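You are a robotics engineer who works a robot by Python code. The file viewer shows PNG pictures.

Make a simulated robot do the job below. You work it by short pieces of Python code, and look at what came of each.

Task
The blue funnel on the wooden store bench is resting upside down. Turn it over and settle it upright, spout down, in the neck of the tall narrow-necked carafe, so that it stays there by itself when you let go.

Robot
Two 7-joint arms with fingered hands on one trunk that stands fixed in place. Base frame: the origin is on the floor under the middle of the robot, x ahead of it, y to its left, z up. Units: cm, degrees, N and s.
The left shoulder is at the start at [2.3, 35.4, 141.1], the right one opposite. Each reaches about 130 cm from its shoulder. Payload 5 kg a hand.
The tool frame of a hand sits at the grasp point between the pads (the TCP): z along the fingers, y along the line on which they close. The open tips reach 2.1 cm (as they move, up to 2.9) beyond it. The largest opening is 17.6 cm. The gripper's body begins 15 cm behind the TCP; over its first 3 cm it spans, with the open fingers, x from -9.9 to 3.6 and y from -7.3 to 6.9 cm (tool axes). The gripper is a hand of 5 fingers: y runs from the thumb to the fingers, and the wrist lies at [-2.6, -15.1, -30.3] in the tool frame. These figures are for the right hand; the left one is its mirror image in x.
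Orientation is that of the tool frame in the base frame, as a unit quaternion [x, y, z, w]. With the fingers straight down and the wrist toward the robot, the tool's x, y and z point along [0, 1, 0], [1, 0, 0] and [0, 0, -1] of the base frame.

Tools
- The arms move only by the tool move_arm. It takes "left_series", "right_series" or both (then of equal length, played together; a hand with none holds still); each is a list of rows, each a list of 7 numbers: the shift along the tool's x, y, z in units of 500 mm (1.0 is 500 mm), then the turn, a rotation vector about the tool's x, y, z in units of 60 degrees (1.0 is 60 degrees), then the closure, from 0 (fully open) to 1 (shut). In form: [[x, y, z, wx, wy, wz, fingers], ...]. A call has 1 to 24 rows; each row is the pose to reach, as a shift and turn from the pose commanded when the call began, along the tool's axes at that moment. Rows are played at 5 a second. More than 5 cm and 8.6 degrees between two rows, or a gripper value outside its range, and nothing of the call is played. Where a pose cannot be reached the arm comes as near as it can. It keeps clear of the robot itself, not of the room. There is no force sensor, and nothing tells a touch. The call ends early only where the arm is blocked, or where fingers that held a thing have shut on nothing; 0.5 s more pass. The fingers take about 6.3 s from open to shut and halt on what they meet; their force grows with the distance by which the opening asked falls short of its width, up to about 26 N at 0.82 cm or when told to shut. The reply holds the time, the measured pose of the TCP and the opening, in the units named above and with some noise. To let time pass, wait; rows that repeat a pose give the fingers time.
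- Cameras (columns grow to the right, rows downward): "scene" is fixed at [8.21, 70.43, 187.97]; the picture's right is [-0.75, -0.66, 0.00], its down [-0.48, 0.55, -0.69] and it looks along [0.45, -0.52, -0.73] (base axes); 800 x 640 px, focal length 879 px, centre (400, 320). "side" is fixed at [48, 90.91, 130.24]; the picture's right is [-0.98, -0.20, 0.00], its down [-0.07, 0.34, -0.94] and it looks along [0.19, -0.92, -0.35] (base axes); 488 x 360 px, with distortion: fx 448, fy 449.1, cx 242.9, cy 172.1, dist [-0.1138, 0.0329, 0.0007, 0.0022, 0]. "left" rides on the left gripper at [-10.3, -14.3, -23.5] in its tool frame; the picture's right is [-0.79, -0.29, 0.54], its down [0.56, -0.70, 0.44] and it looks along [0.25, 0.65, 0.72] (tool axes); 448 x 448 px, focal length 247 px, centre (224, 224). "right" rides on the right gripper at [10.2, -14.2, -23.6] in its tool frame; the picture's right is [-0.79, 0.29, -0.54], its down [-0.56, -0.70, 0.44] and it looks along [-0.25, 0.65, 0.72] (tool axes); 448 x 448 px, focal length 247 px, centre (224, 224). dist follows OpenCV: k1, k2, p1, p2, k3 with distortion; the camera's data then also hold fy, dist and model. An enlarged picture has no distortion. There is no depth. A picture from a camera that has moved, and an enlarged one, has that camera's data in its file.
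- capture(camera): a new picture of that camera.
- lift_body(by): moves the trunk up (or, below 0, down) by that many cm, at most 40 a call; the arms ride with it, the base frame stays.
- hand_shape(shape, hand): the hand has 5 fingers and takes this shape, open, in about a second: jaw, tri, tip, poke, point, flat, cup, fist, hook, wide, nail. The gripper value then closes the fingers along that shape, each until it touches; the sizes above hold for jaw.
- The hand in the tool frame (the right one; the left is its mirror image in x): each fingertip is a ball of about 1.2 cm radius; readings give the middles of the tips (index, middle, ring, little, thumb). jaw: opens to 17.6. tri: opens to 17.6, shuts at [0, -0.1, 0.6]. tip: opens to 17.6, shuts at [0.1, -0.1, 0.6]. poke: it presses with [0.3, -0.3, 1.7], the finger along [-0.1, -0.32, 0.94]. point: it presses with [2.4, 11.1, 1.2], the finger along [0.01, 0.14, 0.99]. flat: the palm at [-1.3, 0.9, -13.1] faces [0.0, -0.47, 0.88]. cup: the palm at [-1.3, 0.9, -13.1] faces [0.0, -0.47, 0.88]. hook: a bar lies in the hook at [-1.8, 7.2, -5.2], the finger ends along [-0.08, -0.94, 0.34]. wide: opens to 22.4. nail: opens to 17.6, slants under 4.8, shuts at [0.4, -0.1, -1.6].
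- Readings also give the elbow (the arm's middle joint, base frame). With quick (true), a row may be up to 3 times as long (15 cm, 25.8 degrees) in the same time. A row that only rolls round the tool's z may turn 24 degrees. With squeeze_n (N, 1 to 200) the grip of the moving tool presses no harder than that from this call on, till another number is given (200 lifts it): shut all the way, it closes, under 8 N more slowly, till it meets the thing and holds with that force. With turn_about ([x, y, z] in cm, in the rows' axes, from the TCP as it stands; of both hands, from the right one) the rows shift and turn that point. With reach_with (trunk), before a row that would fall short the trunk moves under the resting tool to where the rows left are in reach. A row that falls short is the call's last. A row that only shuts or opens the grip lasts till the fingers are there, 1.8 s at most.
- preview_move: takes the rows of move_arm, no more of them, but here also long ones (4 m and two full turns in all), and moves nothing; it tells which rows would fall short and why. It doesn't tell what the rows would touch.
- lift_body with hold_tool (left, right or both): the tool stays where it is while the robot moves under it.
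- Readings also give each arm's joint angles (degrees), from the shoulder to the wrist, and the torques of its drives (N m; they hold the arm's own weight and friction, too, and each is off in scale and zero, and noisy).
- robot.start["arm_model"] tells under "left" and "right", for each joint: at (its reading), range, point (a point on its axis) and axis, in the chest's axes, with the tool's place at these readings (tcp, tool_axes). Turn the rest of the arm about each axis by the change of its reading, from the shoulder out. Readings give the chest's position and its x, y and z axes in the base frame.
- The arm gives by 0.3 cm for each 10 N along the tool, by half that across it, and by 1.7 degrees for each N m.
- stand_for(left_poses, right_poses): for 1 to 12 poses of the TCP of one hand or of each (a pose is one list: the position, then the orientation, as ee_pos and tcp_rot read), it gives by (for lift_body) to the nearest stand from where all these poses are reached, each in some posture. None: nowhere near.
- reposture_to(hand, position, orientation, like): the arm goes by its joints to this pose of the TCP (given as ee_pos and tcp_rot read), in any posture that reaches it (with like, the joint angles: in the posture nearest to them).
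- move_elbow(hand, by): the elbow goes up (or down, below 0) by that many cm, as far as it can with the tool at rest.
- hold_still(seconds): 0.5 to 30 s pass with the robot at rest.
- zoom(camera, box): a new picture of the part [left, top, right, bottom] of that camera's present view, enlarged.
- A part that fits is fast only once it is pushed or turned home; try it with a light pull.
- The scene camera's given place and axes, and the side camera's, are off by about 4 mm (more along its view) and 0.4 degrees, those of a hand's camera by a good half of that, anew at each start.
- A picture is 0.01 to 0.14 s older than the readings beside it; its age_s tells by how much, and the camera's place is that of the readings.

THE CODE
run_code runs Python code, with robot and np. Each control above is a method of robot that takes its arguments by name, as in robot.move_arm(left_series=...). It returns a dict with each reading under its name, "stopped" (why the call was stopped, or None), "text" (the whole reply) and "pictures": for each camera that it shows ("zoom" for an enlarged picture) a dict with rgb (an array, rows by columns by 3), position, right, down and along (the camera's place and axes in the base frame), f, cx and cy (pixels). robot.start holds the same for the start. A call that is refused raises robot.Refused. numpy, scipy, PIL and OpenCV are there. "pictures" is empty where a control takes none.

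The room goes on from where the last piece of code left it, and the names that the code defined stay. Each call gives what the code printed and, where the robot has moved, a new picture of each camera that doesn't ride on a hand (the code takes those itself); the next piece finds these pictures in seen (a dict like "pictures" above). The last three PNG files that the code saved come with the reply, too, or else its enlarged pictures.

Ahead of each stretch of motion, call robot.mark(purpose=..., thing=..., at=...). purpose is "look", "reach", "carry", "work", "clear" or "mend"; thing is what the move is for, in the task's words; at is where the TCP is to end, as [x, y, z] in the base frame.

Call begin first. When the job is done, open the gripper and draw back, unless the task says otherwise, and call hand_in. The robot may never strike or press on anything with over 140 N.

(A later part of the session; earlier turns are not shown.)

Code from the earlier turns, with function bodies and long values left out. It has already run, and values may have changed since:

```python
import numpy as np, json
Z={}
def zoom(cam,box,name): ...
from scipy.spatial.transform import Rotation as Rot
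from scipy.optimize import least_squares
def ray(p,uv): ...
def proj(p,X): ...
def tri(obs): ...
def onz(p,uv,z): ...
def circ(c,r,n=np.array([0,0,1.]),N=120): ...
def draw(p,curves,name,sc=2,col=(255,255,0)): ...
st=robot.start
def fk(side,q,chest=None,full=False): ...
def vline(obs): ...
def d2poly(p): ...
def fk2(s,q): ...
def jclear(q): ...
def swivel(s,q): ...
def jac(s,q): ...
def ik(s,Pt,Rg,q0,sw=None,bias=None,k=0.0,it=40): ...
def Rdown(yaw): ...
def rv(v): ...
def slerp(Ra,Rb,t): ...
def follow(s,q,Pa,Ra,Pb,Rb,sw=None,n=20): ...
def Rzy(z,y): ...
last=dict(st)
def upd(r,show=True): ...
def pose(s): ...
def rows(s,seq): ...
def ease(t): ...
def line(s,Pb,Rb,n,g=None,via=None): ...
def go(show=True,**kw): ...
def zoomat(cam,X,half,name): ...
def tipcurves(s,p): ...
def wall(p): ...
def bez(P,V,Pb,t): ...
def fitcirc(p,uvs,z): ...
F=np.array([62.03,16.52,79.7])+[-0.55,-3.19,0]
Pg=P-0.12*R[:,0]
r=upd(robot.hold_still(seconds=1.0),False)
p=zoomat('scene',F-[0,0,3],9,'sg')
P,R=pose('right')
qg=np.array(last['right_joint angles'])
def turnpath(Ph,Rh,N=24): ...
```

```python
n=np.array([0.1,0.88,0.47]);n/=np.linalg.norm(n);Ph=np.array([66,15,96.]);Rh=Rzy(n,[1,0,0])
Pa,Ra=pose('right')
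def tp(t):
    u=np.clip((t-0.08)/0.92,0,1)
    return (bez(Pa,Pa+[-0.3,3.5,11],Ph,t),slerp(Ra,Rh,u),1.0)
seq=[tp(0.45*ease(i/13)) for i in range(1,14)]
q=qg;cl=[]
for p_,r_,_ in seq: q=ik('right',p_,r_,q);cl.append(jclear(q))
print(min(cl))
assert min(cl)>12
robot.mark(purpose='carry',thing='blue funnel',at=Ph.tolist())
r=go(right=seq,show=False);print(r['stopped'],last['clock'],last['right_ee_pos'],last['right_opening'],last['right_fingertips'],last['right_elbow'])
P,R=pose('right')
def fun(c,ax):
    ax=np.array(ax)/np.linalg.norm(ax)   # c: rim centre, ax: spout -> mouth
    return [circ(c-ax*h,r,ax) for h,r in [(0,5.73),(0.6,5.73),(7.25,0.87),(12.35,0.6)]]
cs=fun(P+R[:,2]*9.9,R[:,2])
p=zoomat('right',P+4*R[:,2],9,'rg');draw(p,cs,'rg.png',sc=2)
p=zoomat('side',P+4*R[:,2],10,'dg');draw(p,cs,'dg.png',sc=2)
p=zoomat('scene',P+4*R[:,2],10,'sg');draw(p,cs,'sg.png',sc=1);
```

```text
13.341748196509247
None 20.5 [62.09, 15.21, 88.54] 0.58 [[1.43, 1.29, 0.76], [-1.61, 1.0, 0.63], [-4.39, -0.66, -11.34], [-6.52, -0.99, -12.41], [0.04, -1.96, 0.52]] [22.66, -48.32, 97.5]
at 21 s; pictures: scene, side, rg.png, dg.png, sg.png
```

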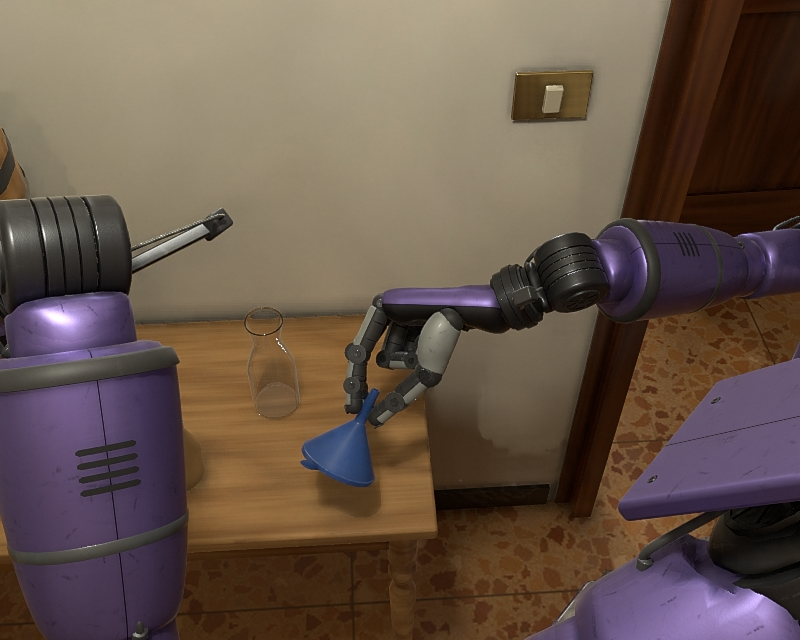

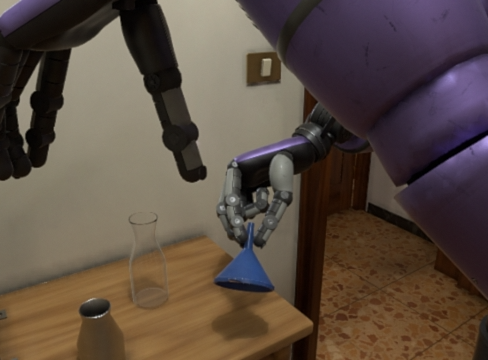

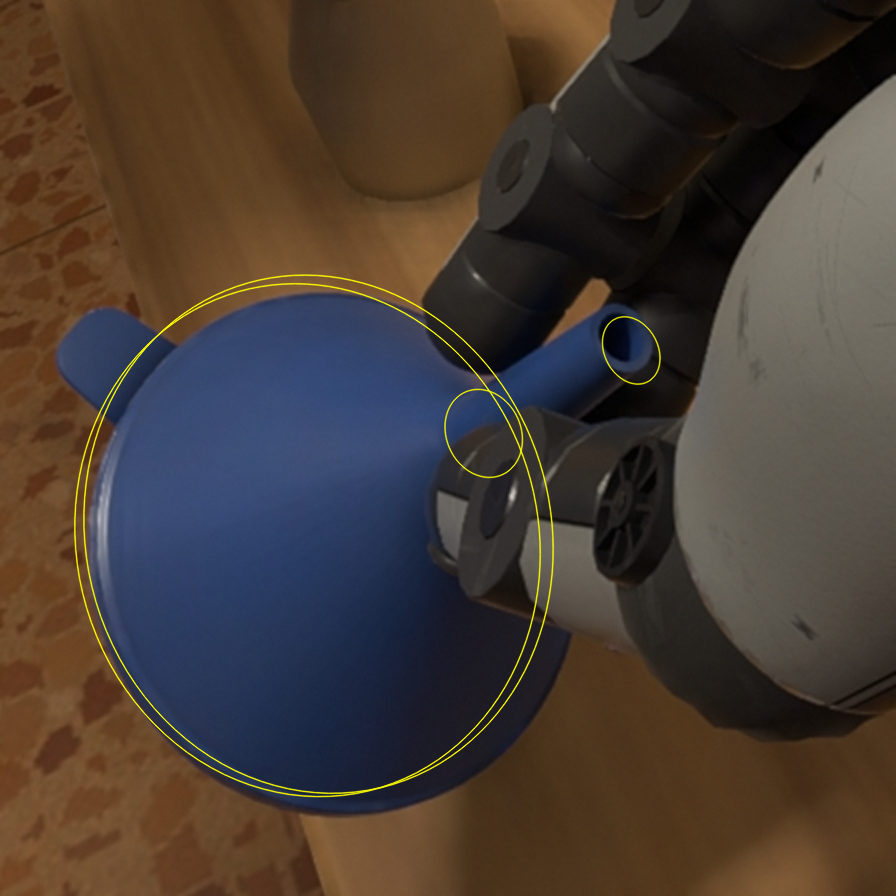

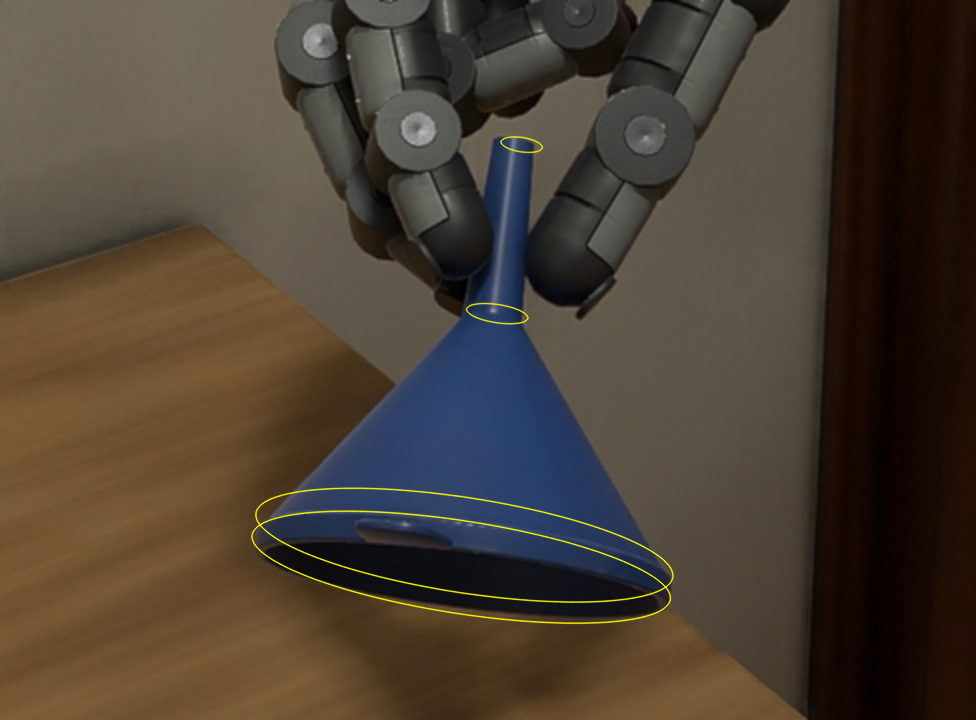

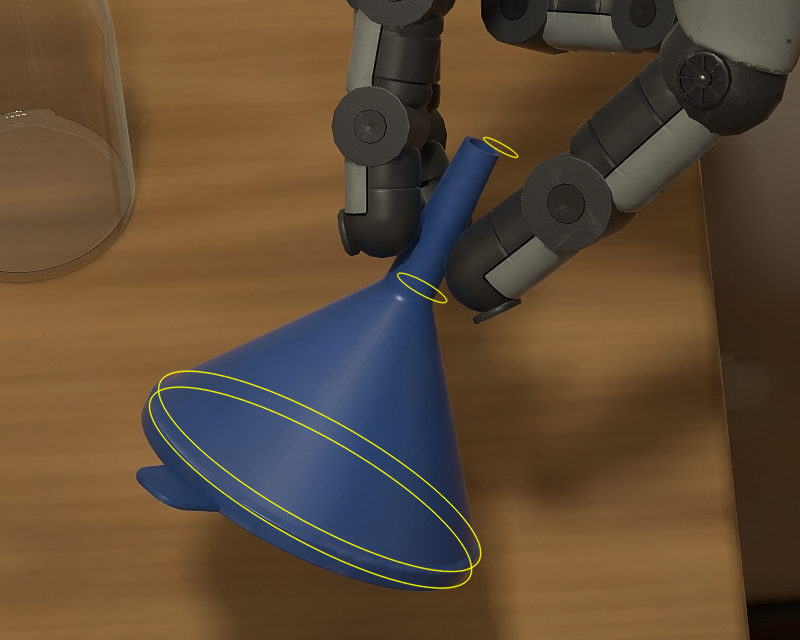

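```python
n=np.array([0.08,0.78,0.62]);n/=np.linalg.norm(n);Ph=np.array([66,15,97.]);Rh=Rzy(n,[1,0,0])
seq=line('right',Ph,Rh,17,via=[63.5,15,94])
q=np.array(last['right_joint angles']);cl=[]
for p_,r_,_ in seq: q=ik('right',p_,r_,q);cl.append(jclear(q))
print(min(cl),q.round(),fk2('right',q)[2][[3,5]])
pv=robot.preview_move(right_series=rows('right',seq));print(pv['text'])
assert min(cl)>12 and 'every row is in reach' in pv['text']
robot.mark(purpose='carry',thing='blue funnel',at=Ph.tolist())
r=go(right=seq,show=False);print(r['stopped'],last['clock'],last['right_ee_pos'],last['right_opening'],last['right_fingertips'],last['right_elbow'])
P,R=pose('right')
cs=fun(P+R[:,2]*9.9,R[:,2])
p=zoomat('right',P+4*R[:,2],9,'rg');draw(p,cs,'rg.png',sc=2)
p=zoomat('side',P+6*R[:,2],10,'dg');draw(p,cs,'dg.png',sc=2)
p=zoomat('scene',P+6*R[:,2],10,'sg');draw(p,cs,'sg.png',sc=1);
```

```text
17.80379261675546 [ 18.   8. -58.  69.  32.  46. 105.] [[ 18.622 -38.909  93.987]
 [ 46.625  -6.426  76.735]]
every row is in reach
right fingertips at the last pose, as now bent (base frame): [[67.3, 14.6, 98.5], [67.0, 16.4, 96.1], [64.3, 8.9, 86.5], [63.9, 9.5, 84.3], [64.0, 15.6, 97.4]]
None 24.4 [65.98, 15.01, 96.94] 0.53 [[1.43, 1.29, 0.76], [-1.61, 1.0, 0.71], [-4.44, -0.65, -11.42], [-6.52, -0.99, -12.41], [0.04, -1.96, 0.52]] [18.95, -38.45, 94.06]
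at 24 s; pictures: scene, side, rg.png, dg.png, sg.png
```

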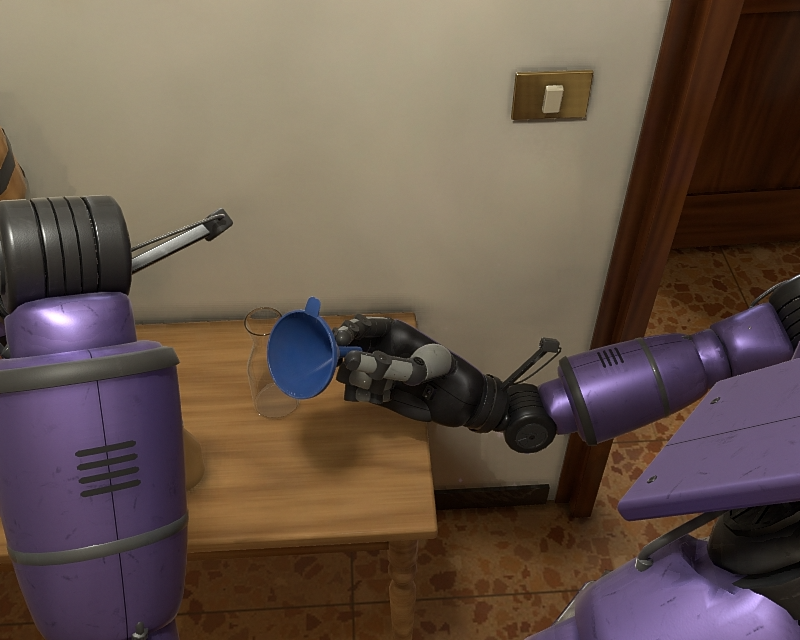

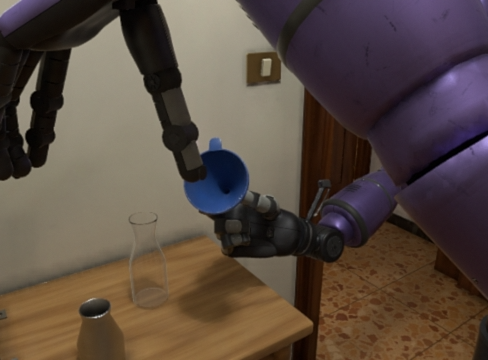

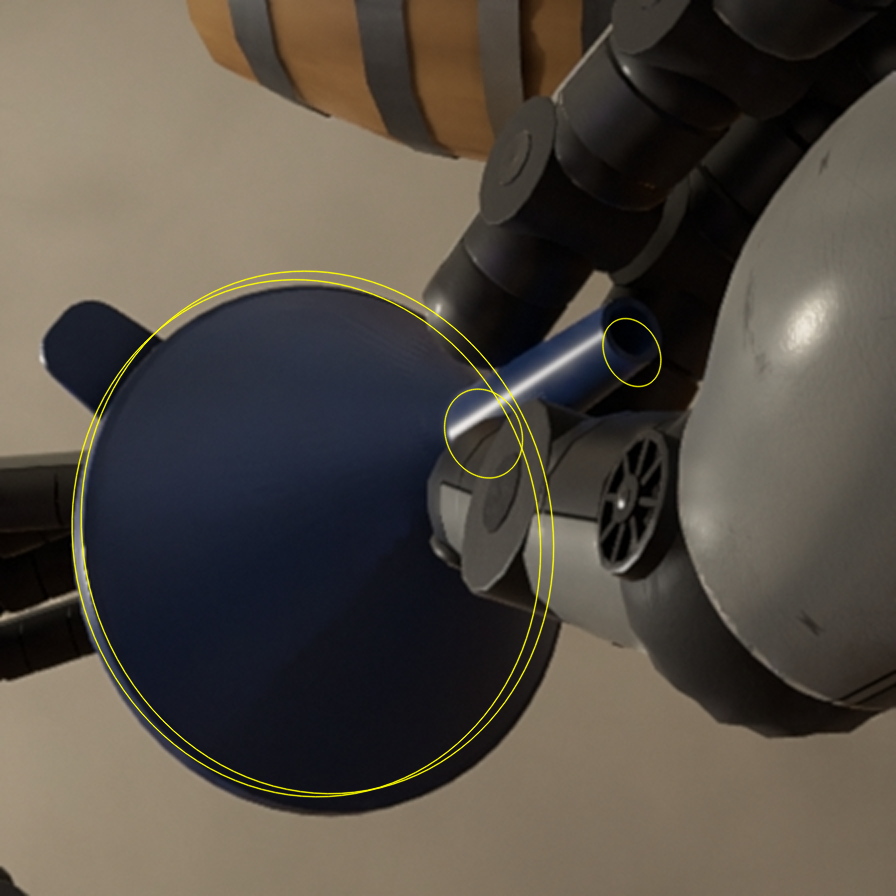

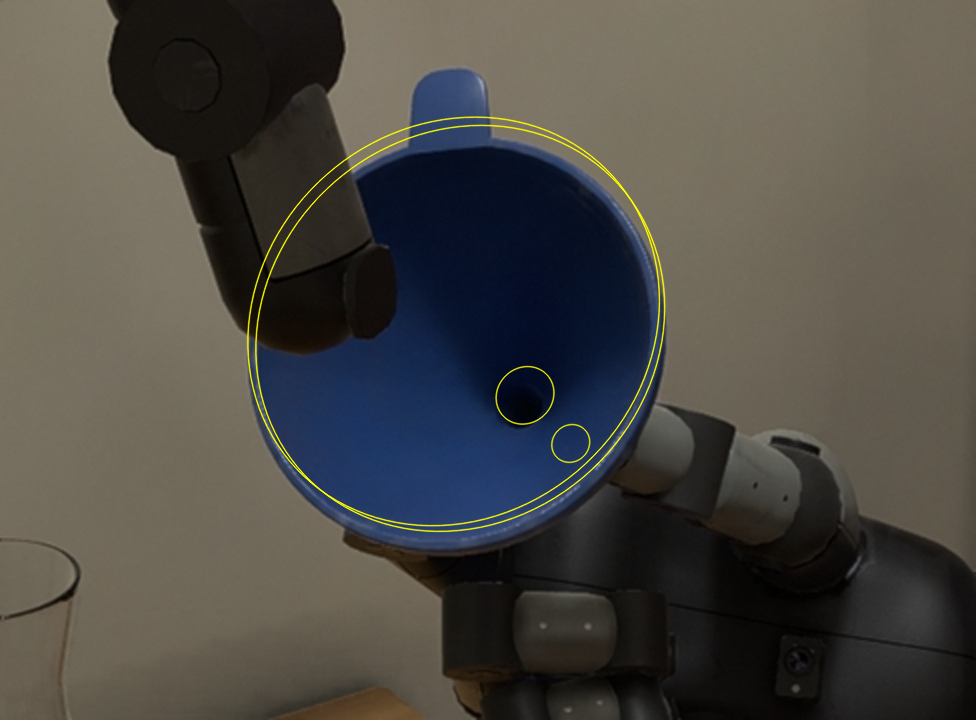

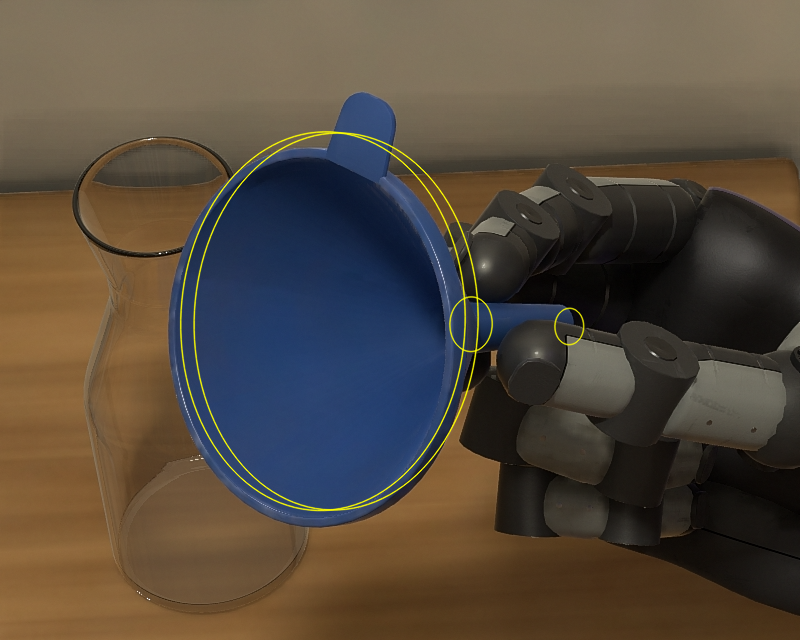

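```python
P,R=pose('right');tips=np.array(last['right_fingertips'])
cams=['scene','side','right','left']
def corr(p,c):
    B=np.stack([p['right'],p['down'],p['along']],1);B2=B@rv(c[3:]);q=dict(p)
    q['position']=np.array(p['position'])+B@c[:3];q['right'],q['down'],q['along']=B2.T;return q
P1=np.array([47.07,-3.12,89.02]);R1=Rot.from_quat([0.645,0.747,0.161,0]).as_matrix()
known=[('scene',Z['h1'],(171,371),P1+R1@[1.46,6.05,0.7]),('side',Z['h2'],(233/2,487/2),P1+R1@[1.46,6.05,0.7]),
       ('scene',Z['h1'],(451,533),P1+R1@[0,-6.24,0.51]),('side',Z['h2'],(642/2,574/2),P1+R1@[0,-6.24,0.51]),
       ('scene',Z['sg'],(537,362),P+R@tips[4]),('scene',Z['sg'],(492,268),P+R@tips[0]),
       ('right',Z['rg'],(489/2,311/2),P+R@tips[0])]
feat=[[('scene',Z['sf'],(394,135)),('side',Z['df'],(240,42)),('right',Z['rf'],(62,108)),('right',Z['rf2'],(263.5,104)),('right',Z['rf3'],(238,229.2))],
      [('scene',Z['sc'],(369,130)),('side',Z['dc'],(227.5,53)),('right',Z['rc'],(264,108)),('right',Z['rc2'],(250,156.5)),('left',Z['lc'],(357,124))],
      [('scene',Z['sf'],(229,515)),('side',Z['df'],(206,311)),('right',Z['rf2'],(58,235)),('right',Z['rf3'],(29,192))]]
X0=np.array([tri([(p,uv) for _,p,uv in f])[0] for f in feat])
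def res(x):
    C={c:x[6*i:6*i+6] for i,c in enumerate(cams)};X=x[24:].reshape(-1,3);r=[]
    for c in cams:
        s=1 if c in('scene','side') else .55
        r+=list(C[c]/(s*np.array([.25,.25,.4,.25,.25,.25])))
    def e(c,p,uv,Xw,sg):
        o,d=ray(corr(p,C[c]),uv);v=Xw-o;return list((v-d*(v@d))/sg)
    for c,p,uv,Xw in known:r+=e(c,p,uv,Xw,.1)
    for f,Xw in zip(feat,X):
        for c,p,uv in f:r+=e(c,p,uv,Xw,.08)
    return np.array(r)
s=least_squares(res,np.r_[np.zeros(24),X0.ravel()]);CC={c:s.x[6*i:6*i+6] for i,c in enumerate(cams)}
print(CC,s.x[24:].reshape(-1,3),np.sqrt(np.mean(s.fun**2)),np.abs(s.fun).max())
prof=np.array([(0,5.73),(0.3,5.73),(0.6,5.73)]+[(0.6+6.65*t,5.55-4.68*t) for t in np.linspace(0,1,40)]+[(7.25+5.1*t,0.87-0.27*t) for t in np.linspace(0,1,30)])
def sil(p,uvs,c,ax):
    # signed distance (cm) of picture points from the funnel's outline
    out=[];hs=[]
    for part in ([(0,5.73),(0.6,5.73)],[(0.6,5.55),(7.25,0.87)],[(7.25,0.87),(12.35,0.6)]):
        pts=np.vstack([proj(p,circ(c-ax*h,r,ax,N=90)) for h,r in part])
        from scipy.spatial import ConvexHull
        E=ConvexHull(pts).equations;hs.append((np.array(uvs,float)@E[:,:2].T+E[:,2]).max(1))
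    return np.min(hs,0)*((c-p['position'])@p['along'])/p['f']
def fitfun(obs,c0,a0,tipobs=[]):
    u=np.cross(a0,[1,0,0]);u/=np.linalg.norm(u);v=np.cross(a0,u)
    def un(x):
        a=a0+x[3]*u+x[4]*v;return c0+x[:3],a/np.linalg.norm(a)
    def f(x):
        c,a=un(x);r=[sil(corr(p,CC[cam]),uv,c,a) for cam,p,uv in obs]
        for cam,p,uv in tipobs:
            o,d=ray(corr(p,CC[cam]),uv);w=c-12.35*a-o;r.append(2*(w-d*(w@d)))
        return np.concatenate(r)
    s=least_squares(f,np.zeros(5),x_scale=[1,1,1,.1,.1]);print('rms',np.sqrt(np.mean(s.fun**2)).round(3),s.fun.round(2));return un(s.x)
obs=[('right',Z['rg'],np.array([(310,287),(380,297),(230,302),(170,335),(90,430),(75,530),(85,630),(130,710),(210,782),(335,815),(450,783),(530,703),(561,625)])/2),
('side',Z['dg'],np.array([(520,141),(590,172),(645,240),(665,330),(650,415),(590,497),(510,542),(430,553),(345,527),(280,465),(250,385),(380,164)])/2),
('scene',Z['sg'],np.array([(300,148),(240,170),(195,228),(169,325),(180,410),(230,485),(325,527),(400,497),(450,430),(470,350),(450,245),(410,190)]))]
Fc,Fa=fitfun(obs,P+R[:,2]*9.9,R[:,2],[('right',Z['rg'],(315,164))]);print(Fc,Fa,R.T@(Fc-P),R.T@Fa)
```

```text
{'scene': array([ 0.044,  0.017, -0.039,  0.121,  0.18 , -0.139]), 'side': array([ 0.04 , -0.112, -0.043,  0.118,  0.145,  0.163]), 'right': array([ 0.002,  0.007,  0.049, -0.046,  0.099,  0.05 ]), 'left': array([-0.145,  0.028,  0.321, -0.045, -0.196, -0.008])} [[61.956 16.524 82.58 ]
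 [84.368 14.577 90.055]
 [62.368 24.145 70.277]] 0.5616794391987238 2.341884199045552
rms 0.081 [-0.    0.07 -0.04 -0.01  0.12 -0.03  0.09  0.03  0.04  0.06  0.12  0.13  0.15  0.01  0.08  0.04 -0.04  0.01 -0.02 -0.04 -0.02 -0.01 -0.06 -0.07 -0.22  0.07
  0.09 -0.02  0.01  0.04 -0.1  -0.02 -0.15 -0.15 -0.15 -0.02 -0.06 -0.03  0.01  0.06]
[ 66.555  22.798 102.839] [0.041 0.803 0.595] [-0.263 -0.28   9.779] [-0.037 -0.047  0.998]
at 24 s; pictures: none, as the robot has not moved
```

```python
Rl=Rzy(-Fa,[1,0,0]);Pl=Fc-0.25*Fa
seq=line('left',Fc+4.5*Fa,Rl,15,g=0.13,via=Fc+15*Fa)
q=np.array(last['left_joint angles'])
for i,(p_,r_,_) in enumerate(seq):
    q=ik('left',p_,r_,q)
    if i%3==2: print(q.round(),fk2('left',q)[2][[3,5]].round().tolist())
pv=robot.preview_move(left_series=rows('left',seq));print(pv['text'])
assert 'every row is in reach' in pv['text']
robot.mark(purpose='reach',thing='blue funnel',at=Pl.tolist())
upd(robot.hand_shape(shape='tri',hand='left'),False)
r=go(left=line('left',Fc+4.5*Fa,Rl,15,g=0.13,via=Fc+15*Fa))
cs=fun(Fc,Fa)
def view(cam,X,half,name,curves=(),hands=(),sc=2,gam=0.7):
    p=dict(corr(zoomat(cam,X,half,name),CC[cam]));p['rgb']=(255*(p['rgb']/255.)**gam).astype(np.uint8)
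    c=list(curves)
    for h in hands: t=tipcurves(h,p);c+=[t[0],t[1],t[4]]
    draw(p,c,name+'.png',sc=sc)
view('left',Fc,12,'lg',cs,['left']);view('right',Fc,12,'rg',cs,['left']);view('scene',Fc,12,'sg',cs,['left'],sc=1)
```

```text
[  34.   41.   -6.  120.   46. -103.   30.] [[26.0, 68.0, 111.0], [54.0, 51.0, 144.0]]
[ 28.  36.  -0. 122.  51. -99.  34.] [[24.0, 65.0, 107.0], [53.0, 52.0, 141.0]]
[ 19.  30.   5. 123.  56. -92.  36.] [[20.0, 61.0, 101.0], [51.0, 53.0, 134.0]]
[ 13.  23.   9. 121.  61. -85.  34.] [[15.0, 56.0, 97.0], [51.0, 54.0, 127.0]]
[ 10.  20.  10. 119.  63. -81.  32.] [[13.0, 53.0, 96.0], [51.0, 54.0, 122.0]]
every row is in reach
left fingertips at the last pose, as now bent (base frame): [[76.5, 24.9, 105.9], [76.5, 26.7, 103.4], [76.6, 28.9, 101.5], [76.4, 33.1, 101.2], [56.4, 26.4, 105.6]]
clock: 29.4
left_ee_pos: [66.68, 26.39, 105.6]
left_tcp_rot: [0.638, 0.626, -0.329, 0.305]
left_opening: 15.42
left_shape: tri
left_fingertips: [[-1.48, 8.88, 0.7], [1.46, 8.87, 0.72], [4.37, -1.23, -9.7], [6.37, -1.37, -10.8], [-0.01, -9.03, 0.55]]
left_joint angles: [10.2, 20.2, 9.0, 119.4, 63.3, -80.9, 32.4]
left_joint torques: [43.12, 22.53, 7.89, 28.05, 3.71, 5.64, -1.48]
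left_elbow: [13.48, 53.07, 95.75]
right_ee_pos: [65.94, 15.06, 96.94]
right_tcp_rot: [0.335, 0.28, 0.65, -0.621]
right_opening: 0.53
right_shape: tri
right_fingertips: [[1.43, 1.29, 0.76], [-1.61, 1.0, 0.71], [-4.4, -0.8, -11.58], [-6.52, -0.99, -12.41], [0.04, -1.96, 0.52]]
right_joint angles: [18.0, 7.3, -58.1, 69.4, 31.1, 45.8, 104.1]
right_joint torques: [45.85, -21.58, 8.77, 34.33, -1.81, 7.17, 0.17]
right_elbow: [19.18, -38.21, 94.08]
left joints allow a turn about the tool's z of: [190.0, -140.0]
trunk travel left (down, up): [-56.9, 23.2]
chest position: [2.35, 0.12, 141.19]
chest axes: [[0.9996, 0.0, -0.0279], [0.0, 1.0, -0.0001], [0.0279, 0.0001, 0.9996]]
at 29 s; pictures: scene, side, lg.png, rg.png, sg.png
```

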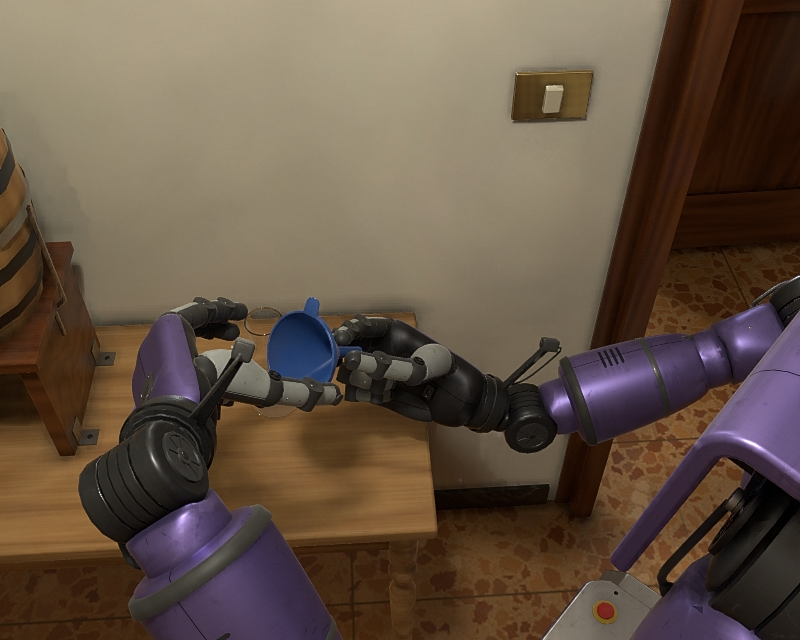

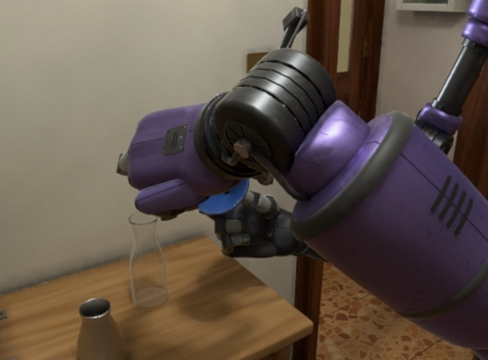

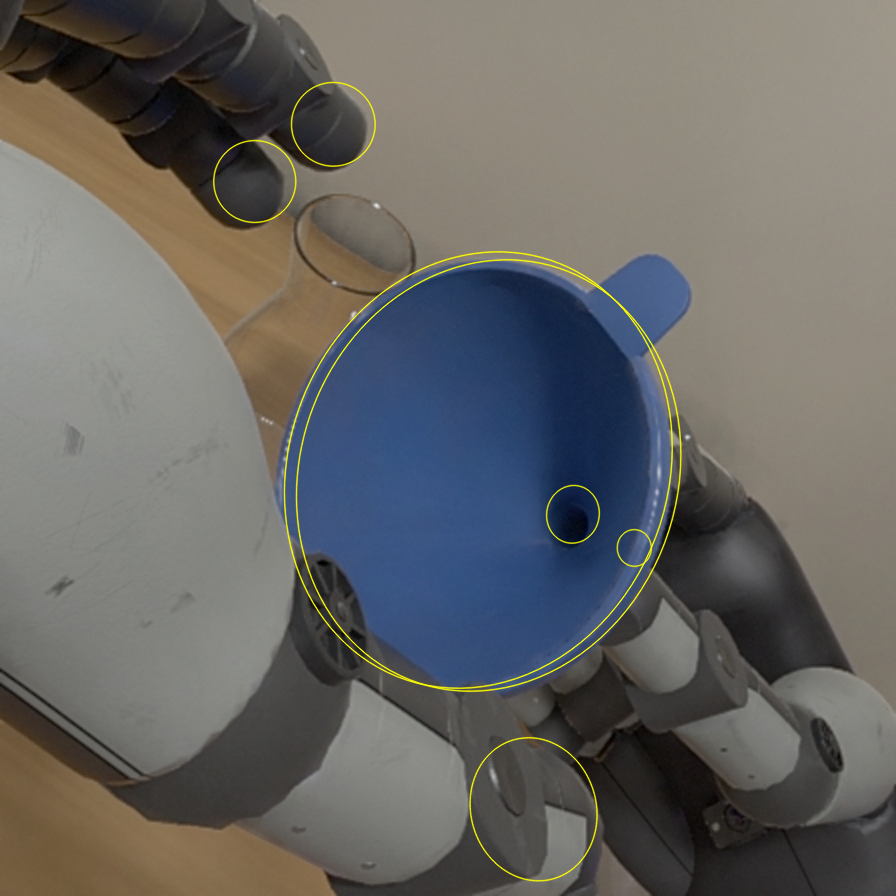

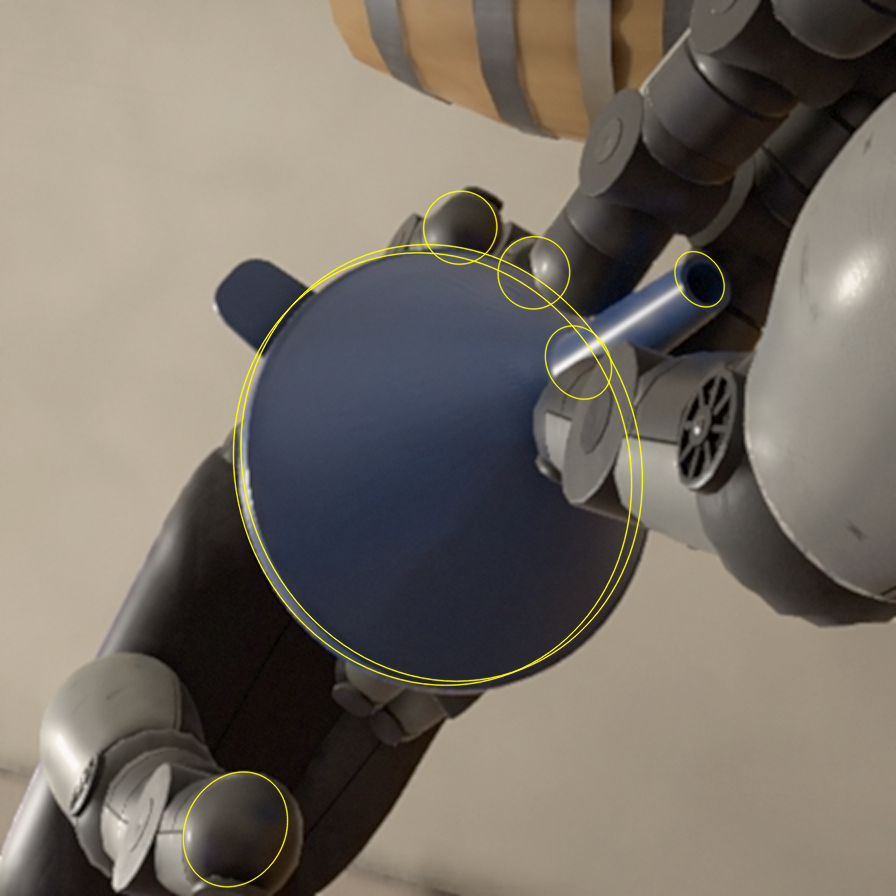

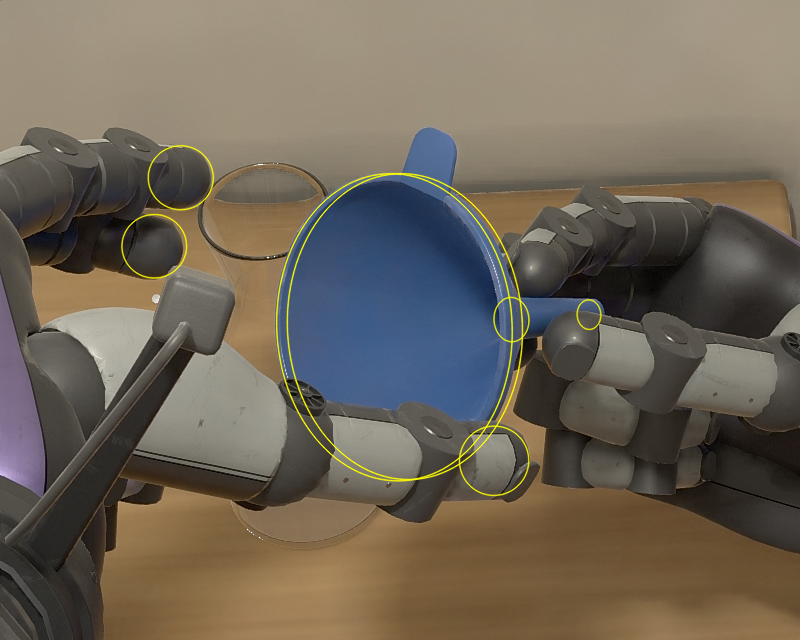

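```python
Pl=Fc-0.25*Fa+0.12*Rl[:,0]-0.12*Rl[:,1]
robot.mark(purpose='reach',thing='blue funnel',at=Pl.tolist())
seq=line('left',Pl,Rl,7,g=0.27)+[(Pl,Rl,1.0)]*2
r=go(left=seq,squeeze_n=7.5,show=False)
def rep(r): print(r['stopped'],last['clock'],*[(s,last[s+'_ee_pos'],last[s+'_opening'],np.array(last[s+'_fingertips'])[[0,1,4]].tolist(),last[s+'_elbow']) for s in ['left','right']],sep='\n')
rep(r)
view('left',Fc,10,'lg',cs,['left']);view('right',Fc,10,'rg',cs,['left']);view('scene',Fc,10,'sg',[],[],sc=1)
```

```text
None
33.0
('left', [66.33, 22.59, 102.53], 10.39, [[-1.52, 6.29, 0.69], [1.54, 6.31, 0.68], [0.0, -6.77, 0.47]], [12.24, 50.64, 94.44])
('right', [65.99, 15.05, 96.89], 0.54, [[1.43, 1.29, 0.76], [-1.61, 1.0, 0.71], [-0.02, -1.96, 0.51]], [19.18, -38.21, 94.08])
at 33 s; pictures: scene, side, lg.png, rg.png, sg.png
```

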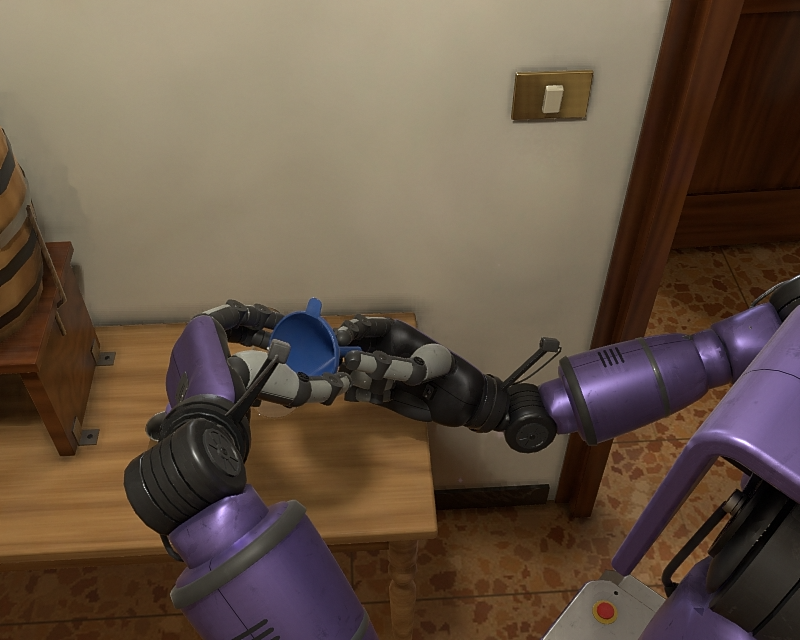

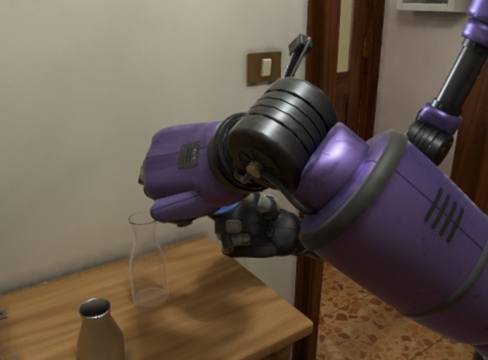

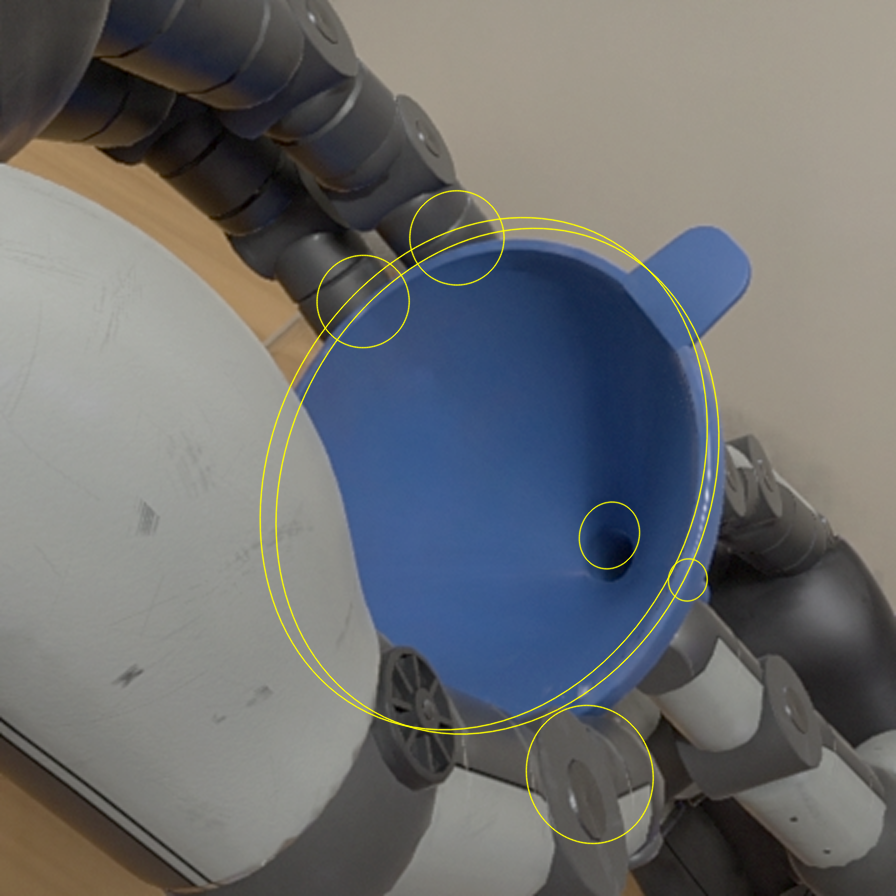

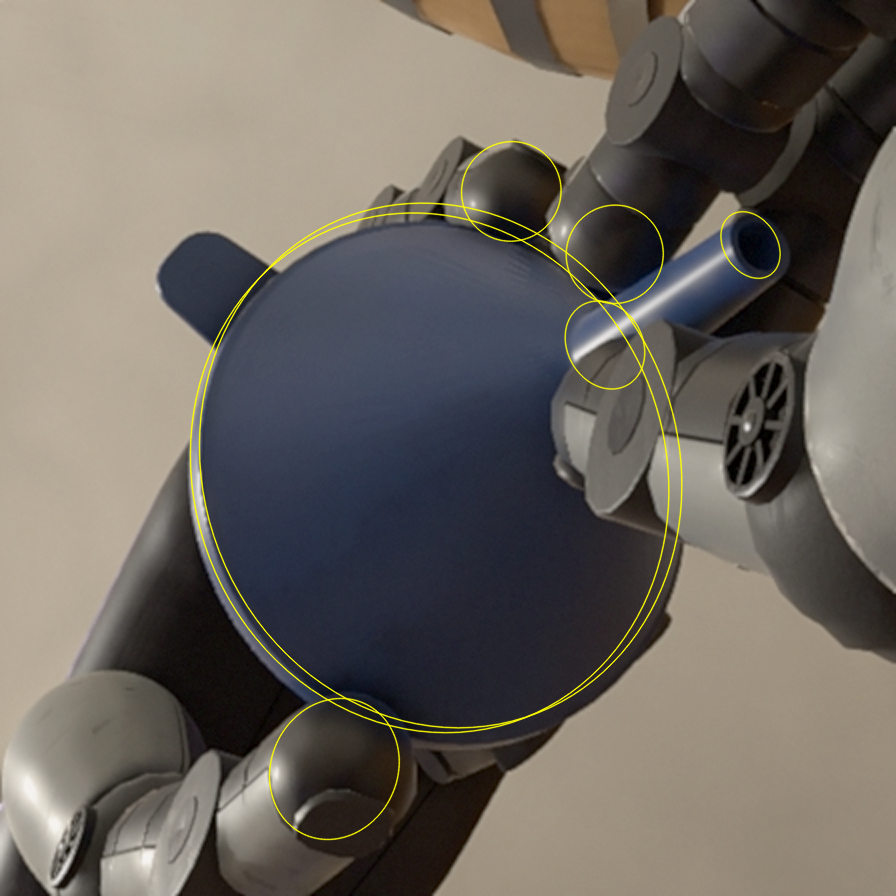

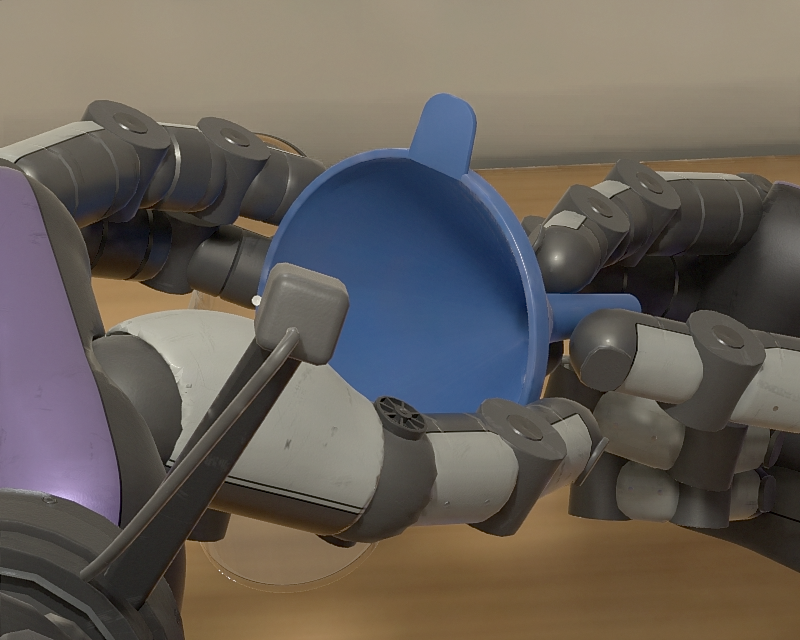

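```python
P,R=pose('right');Pe=np.array([56,7.5,91.5])
seq=[(P,R,0.78)]+[(p_,r_,0.78-0.18*(i+1)/10) for i,(p_,r_,_) in enumerate(line('right',Pe,R,10,via=P-9*R[:,2]))]
pv=robot.preview_move(right_series=rows('right',seq));print(pv['text'])
assert 'every row is in reach' in pv['text']
robot.mark(purpose='clear',thing='blue funnel',at=Pe.tolist())
r=go(right=seq,show=False);rep(r)
view('left',Fc,10,'lg');view('right',Fc-4*Fa,10,'rg');view('scene',Fc-4*Fa,10,'sg',sc=1)
```

```text
every row is in reach
right fingertips at the last pose, as now bent (base frame): [[57.3, 7.0, 93.1], [57.0, 9.0, 90.7], [54.2, 1.3, 81.0], [53.9, 1.9, 78.9], [54.1, 8.0, 92.0]]
None
36.7
('left', [66.32, 22.6, 102.53], 10.39, [[-1.52, 6.29, 0.69], [1.54, 6.31, 0.68], [0.0, -6.77, 0.47]], [12.17, 50.3, 94.68])
('right', [55.9, 7.51, 91.52], 6.88, [[1.69, 4.72, 0.69], [-1.41, 4.7, 0.68], [0.0, -4.88, 0.5]], [11.72, -45.88, 93.17])
at 37 s; pictures: scene, side, lg.png, rg.png, sg.png
```

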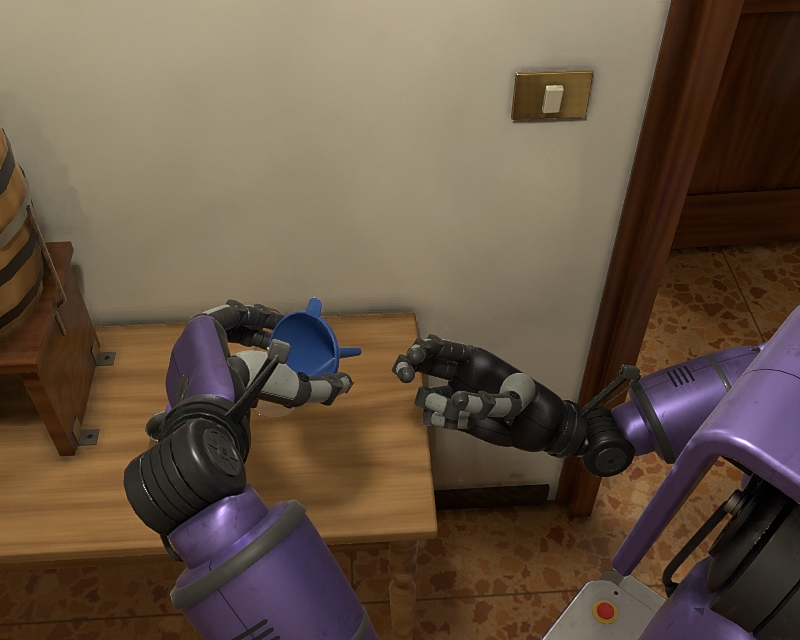

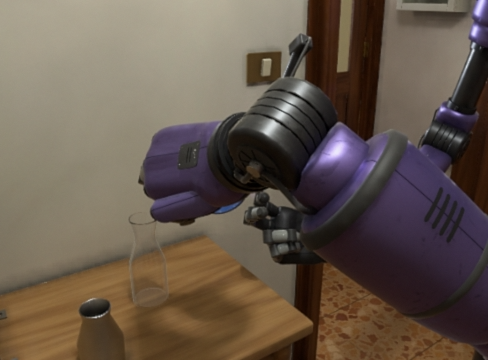

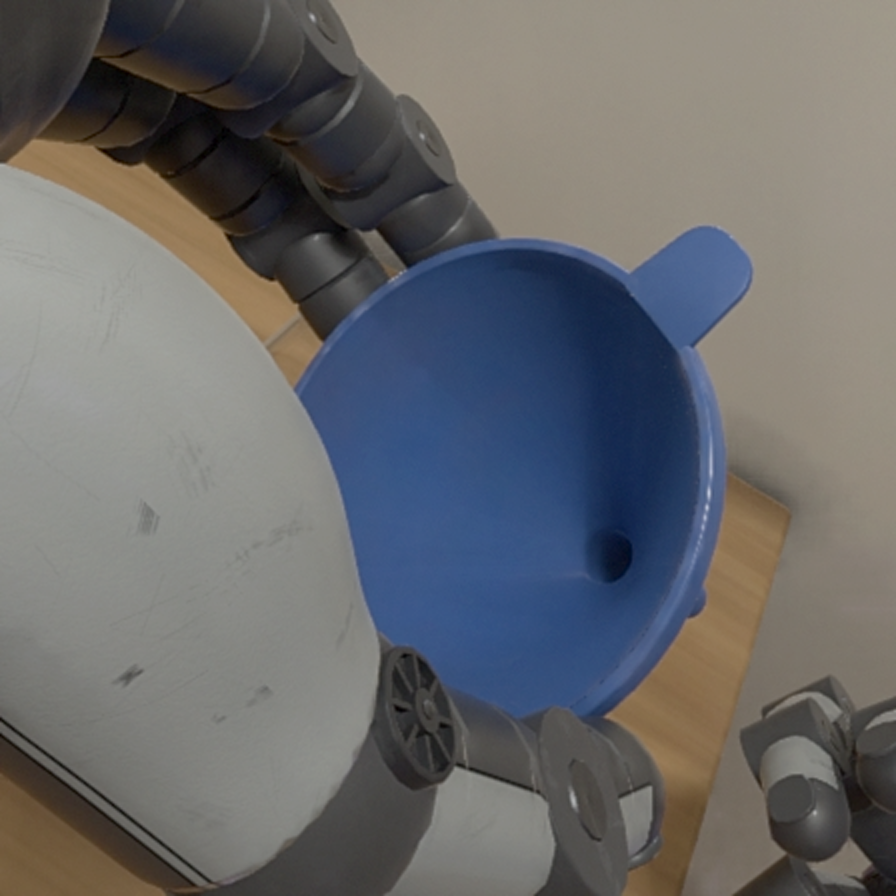

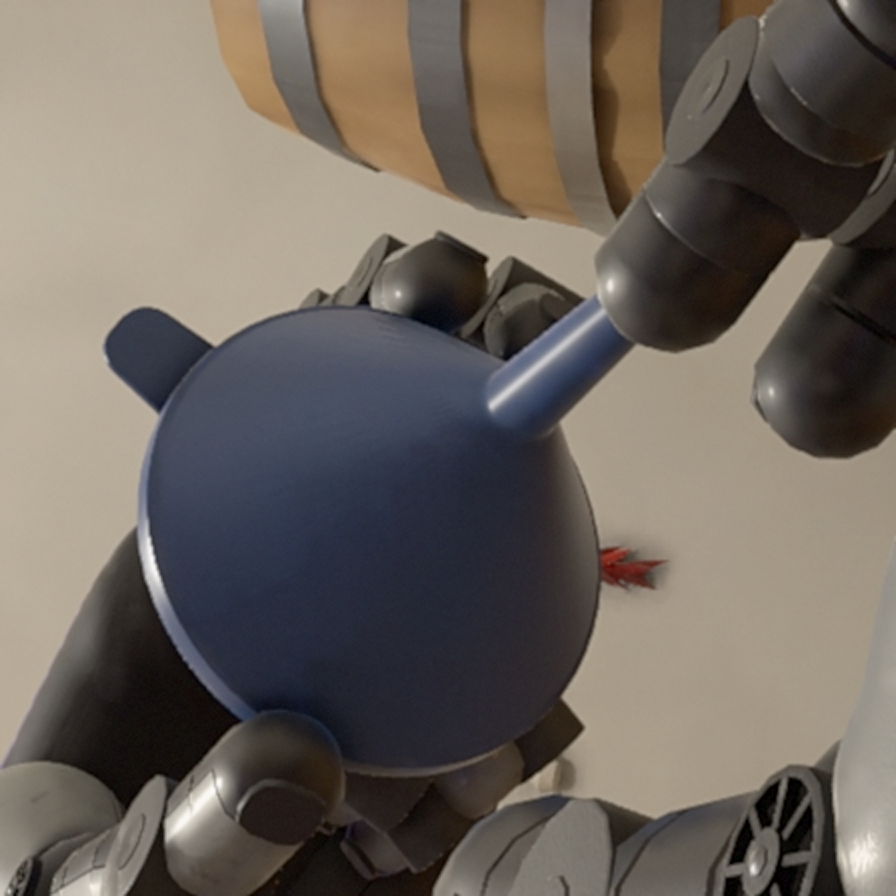

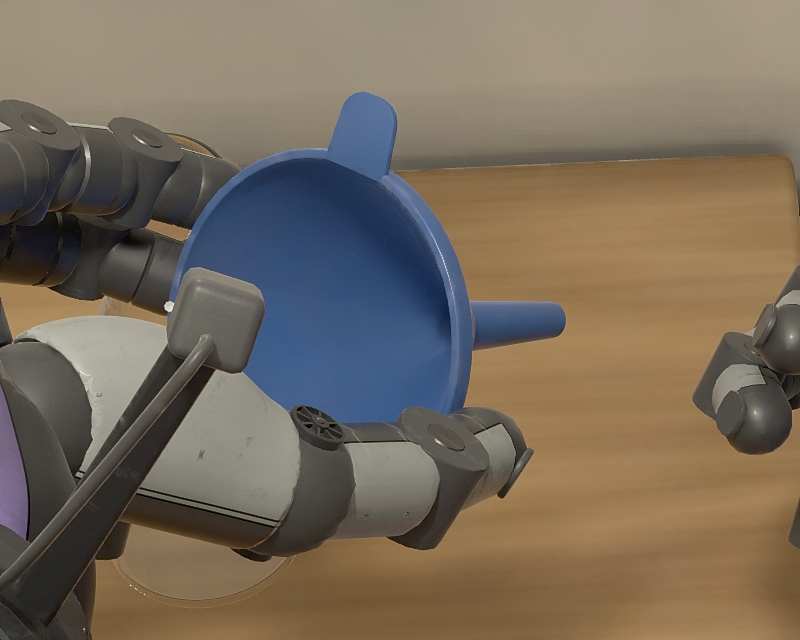

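```python
obs=[('left',Z['lg'],np.array([(297,384),(350,310),(420,261),(520,238),(600,255),(712,390),(726,480),(710,560),(670,650),(620,705),(705,602)])/2),
('right',Z['rg'],np.array([(250,325),(330,307),(148,450),(138,520),(155,600),(200,681),(400,778),(550,708),(590,630),(600,560),(585,490),(560,433),(520,353),(590,297),(570,410),(625,353)])/2),
('scene',Z['sg'],np.array([(300,149),(240,171),(195,226),(174,275),(420,197),(458,258),(473,325),(464,400),(500,300),(545,302),(566,319),(545,339),(500,346)]))]
Fc2,Fa2=fitfun(obs,Fc,Fa)
P,R=pose('left');ch=R.T@(Fc2-P);ah=R.T@Fa2;print(ch,ah)
def align(a,b):
    v=np.cross(a,b);s=np.linalg.norm(v);return Rot.from_rotvec(v/s*np.arctan2(s,a@b)).as_matrix()
Cf=np.array([84.37,14.58,90.05])
R0=Rdown(-15);Rp=align(R0@ah,np.array([0,0,1.]))@R0
Pp=Cf+[0,0,12.35+2.5]-Rp@ch
seq=line('left',Pp,Rp,17,via=[75,19,108])
q=np.array(last['left_joint angles'])
for i,(p_,r_,_) in enumerate(seq):
    q=ik('left',p_,r_,q)
    if i%2==0: print(q.round(),fk2('left',q)[2][[3,5]].round().tolist(),(p_+r_@(ch-12.35*ah)).round(1))
pv=robot.preview_move(left_series=rows('left',seq));print(pv['text'])
assert 'every row is in reach' in pv['text'] and np.linalg.norm(ch)<1.5 and ah[2]<-0.99
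robot.mark(purpose='carry',thing='blue funnel',at=(Cf+[0,0,4.5]).tolist())
r=go(left=seq,show=False);rep(r)
P,R=pose('left');cs=fun(P+R@ch,R@ah)+[circ(Cf,2.95)]
view('side',Cf+[0,0,7],11,'dg',cs);view('right',Cf+[0,0,7],11,'rg',cs);view('left',Cf+[0,0,10],10,'lg',cs)
```

```text
rms 0.143 [-0.01 -0.01 -0.08 -0.15 -0.11 -0.04  0.07  0.06  0.18  0.19  0.12  0.01 -0.03 -0.05 -0.04 -0.07 -0.02  0.    0.02 -0.02  0.04  0.02 -0.05 -0.05 -0.04  0.
 -0.01  0.23  0.24  0.12  0.14  0.03 -0.04 -0.61 -0.28  0.15  0.1   0.02 -0.13 -0.17]
[ 0.    -0.189 -0.313] [ 0.003 -0.025 -1.   ]
[  8.  18.   6. 120.  59. -79.  32.] [[12.0, 51.0, 95.0], [51.0, 49.0, 120.0]] [66.3 12.9 95.4]
[ 12.  19.   3. 119.  56. -81.  33.] [[15.0, 52.0, 96.0], [53.0, 48.0, 123.0]] [67.7 12.9 95.5]
[ 18.  20.  -2. 118.  51. -84.  33.] [[20.0, 53.0, 97.0], [55.0, 45.0, 126.0]] [69.7 13.  95.5]
[ 25.  21.  -8. 116.  46. -87.  33.] [[25.0, 53.0, 100.0], [58.0, 41.0, 130.0]] [72.4 13.2 95.3]
[ 32.  21. -15. 112.  41. -91.  32.] [[30.0, 52.0, 103.0], [61.0, 36.0, 133.0]] [75.3 13.5 94.9]
[ 39.  19. -22. 108.  36. -93.  29.] [[34.0, 51.0, 106.0], [64.0, 31.0, 135.0]] [78.4 13.9 94.3]
[ 44.  18. -28. 104.  32. -94.  27.] [[37.0, 49.0, 108.0], [67.0, 27.0, 136.0]] [81.1 14.2 93.6]
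[ 47.  16. -32. 100.  29. -94.  25.] [[39.0, 48.0, 110.0], [68.0, 23.0, 136.0]] [83.2 14.4 92.9]
[ 49.  16. -34.  98.  27. -94.  24.] [[40.0, 47.0, 111.0], [69.0, 21.0, 136.0]] [84.4 14.6 92.6]
every row is in reach
left fingertips at the last pose, as now bent (base frame): [[90.2, 11.5, 103.7], [90.9, 14.4, 103.7], [85.1, 19.0, 116.0], [85.6, 21.1, 117.0], [78.0, 16.3, 104.3]]
None
40.5
('left', [84.57, 14.75, 104.49], 10.38, [[-1.52, 6.29, 0.69], [1.54, 6.31, 0.68], [-0.14, -6.72, 0.5]], [40.54, 46.46, 111.05])
('right', [55.9, 7.54, 91.57], 6.86, [[1.69, 4.72, 0.69], [-1.57, 4.72, 0.74], [0.0, -4.88, 0.5]], [11.49, -45.91, 93.32])
at 41 s; pictures: scene, side, dg.png, rg.png, lg.png
```

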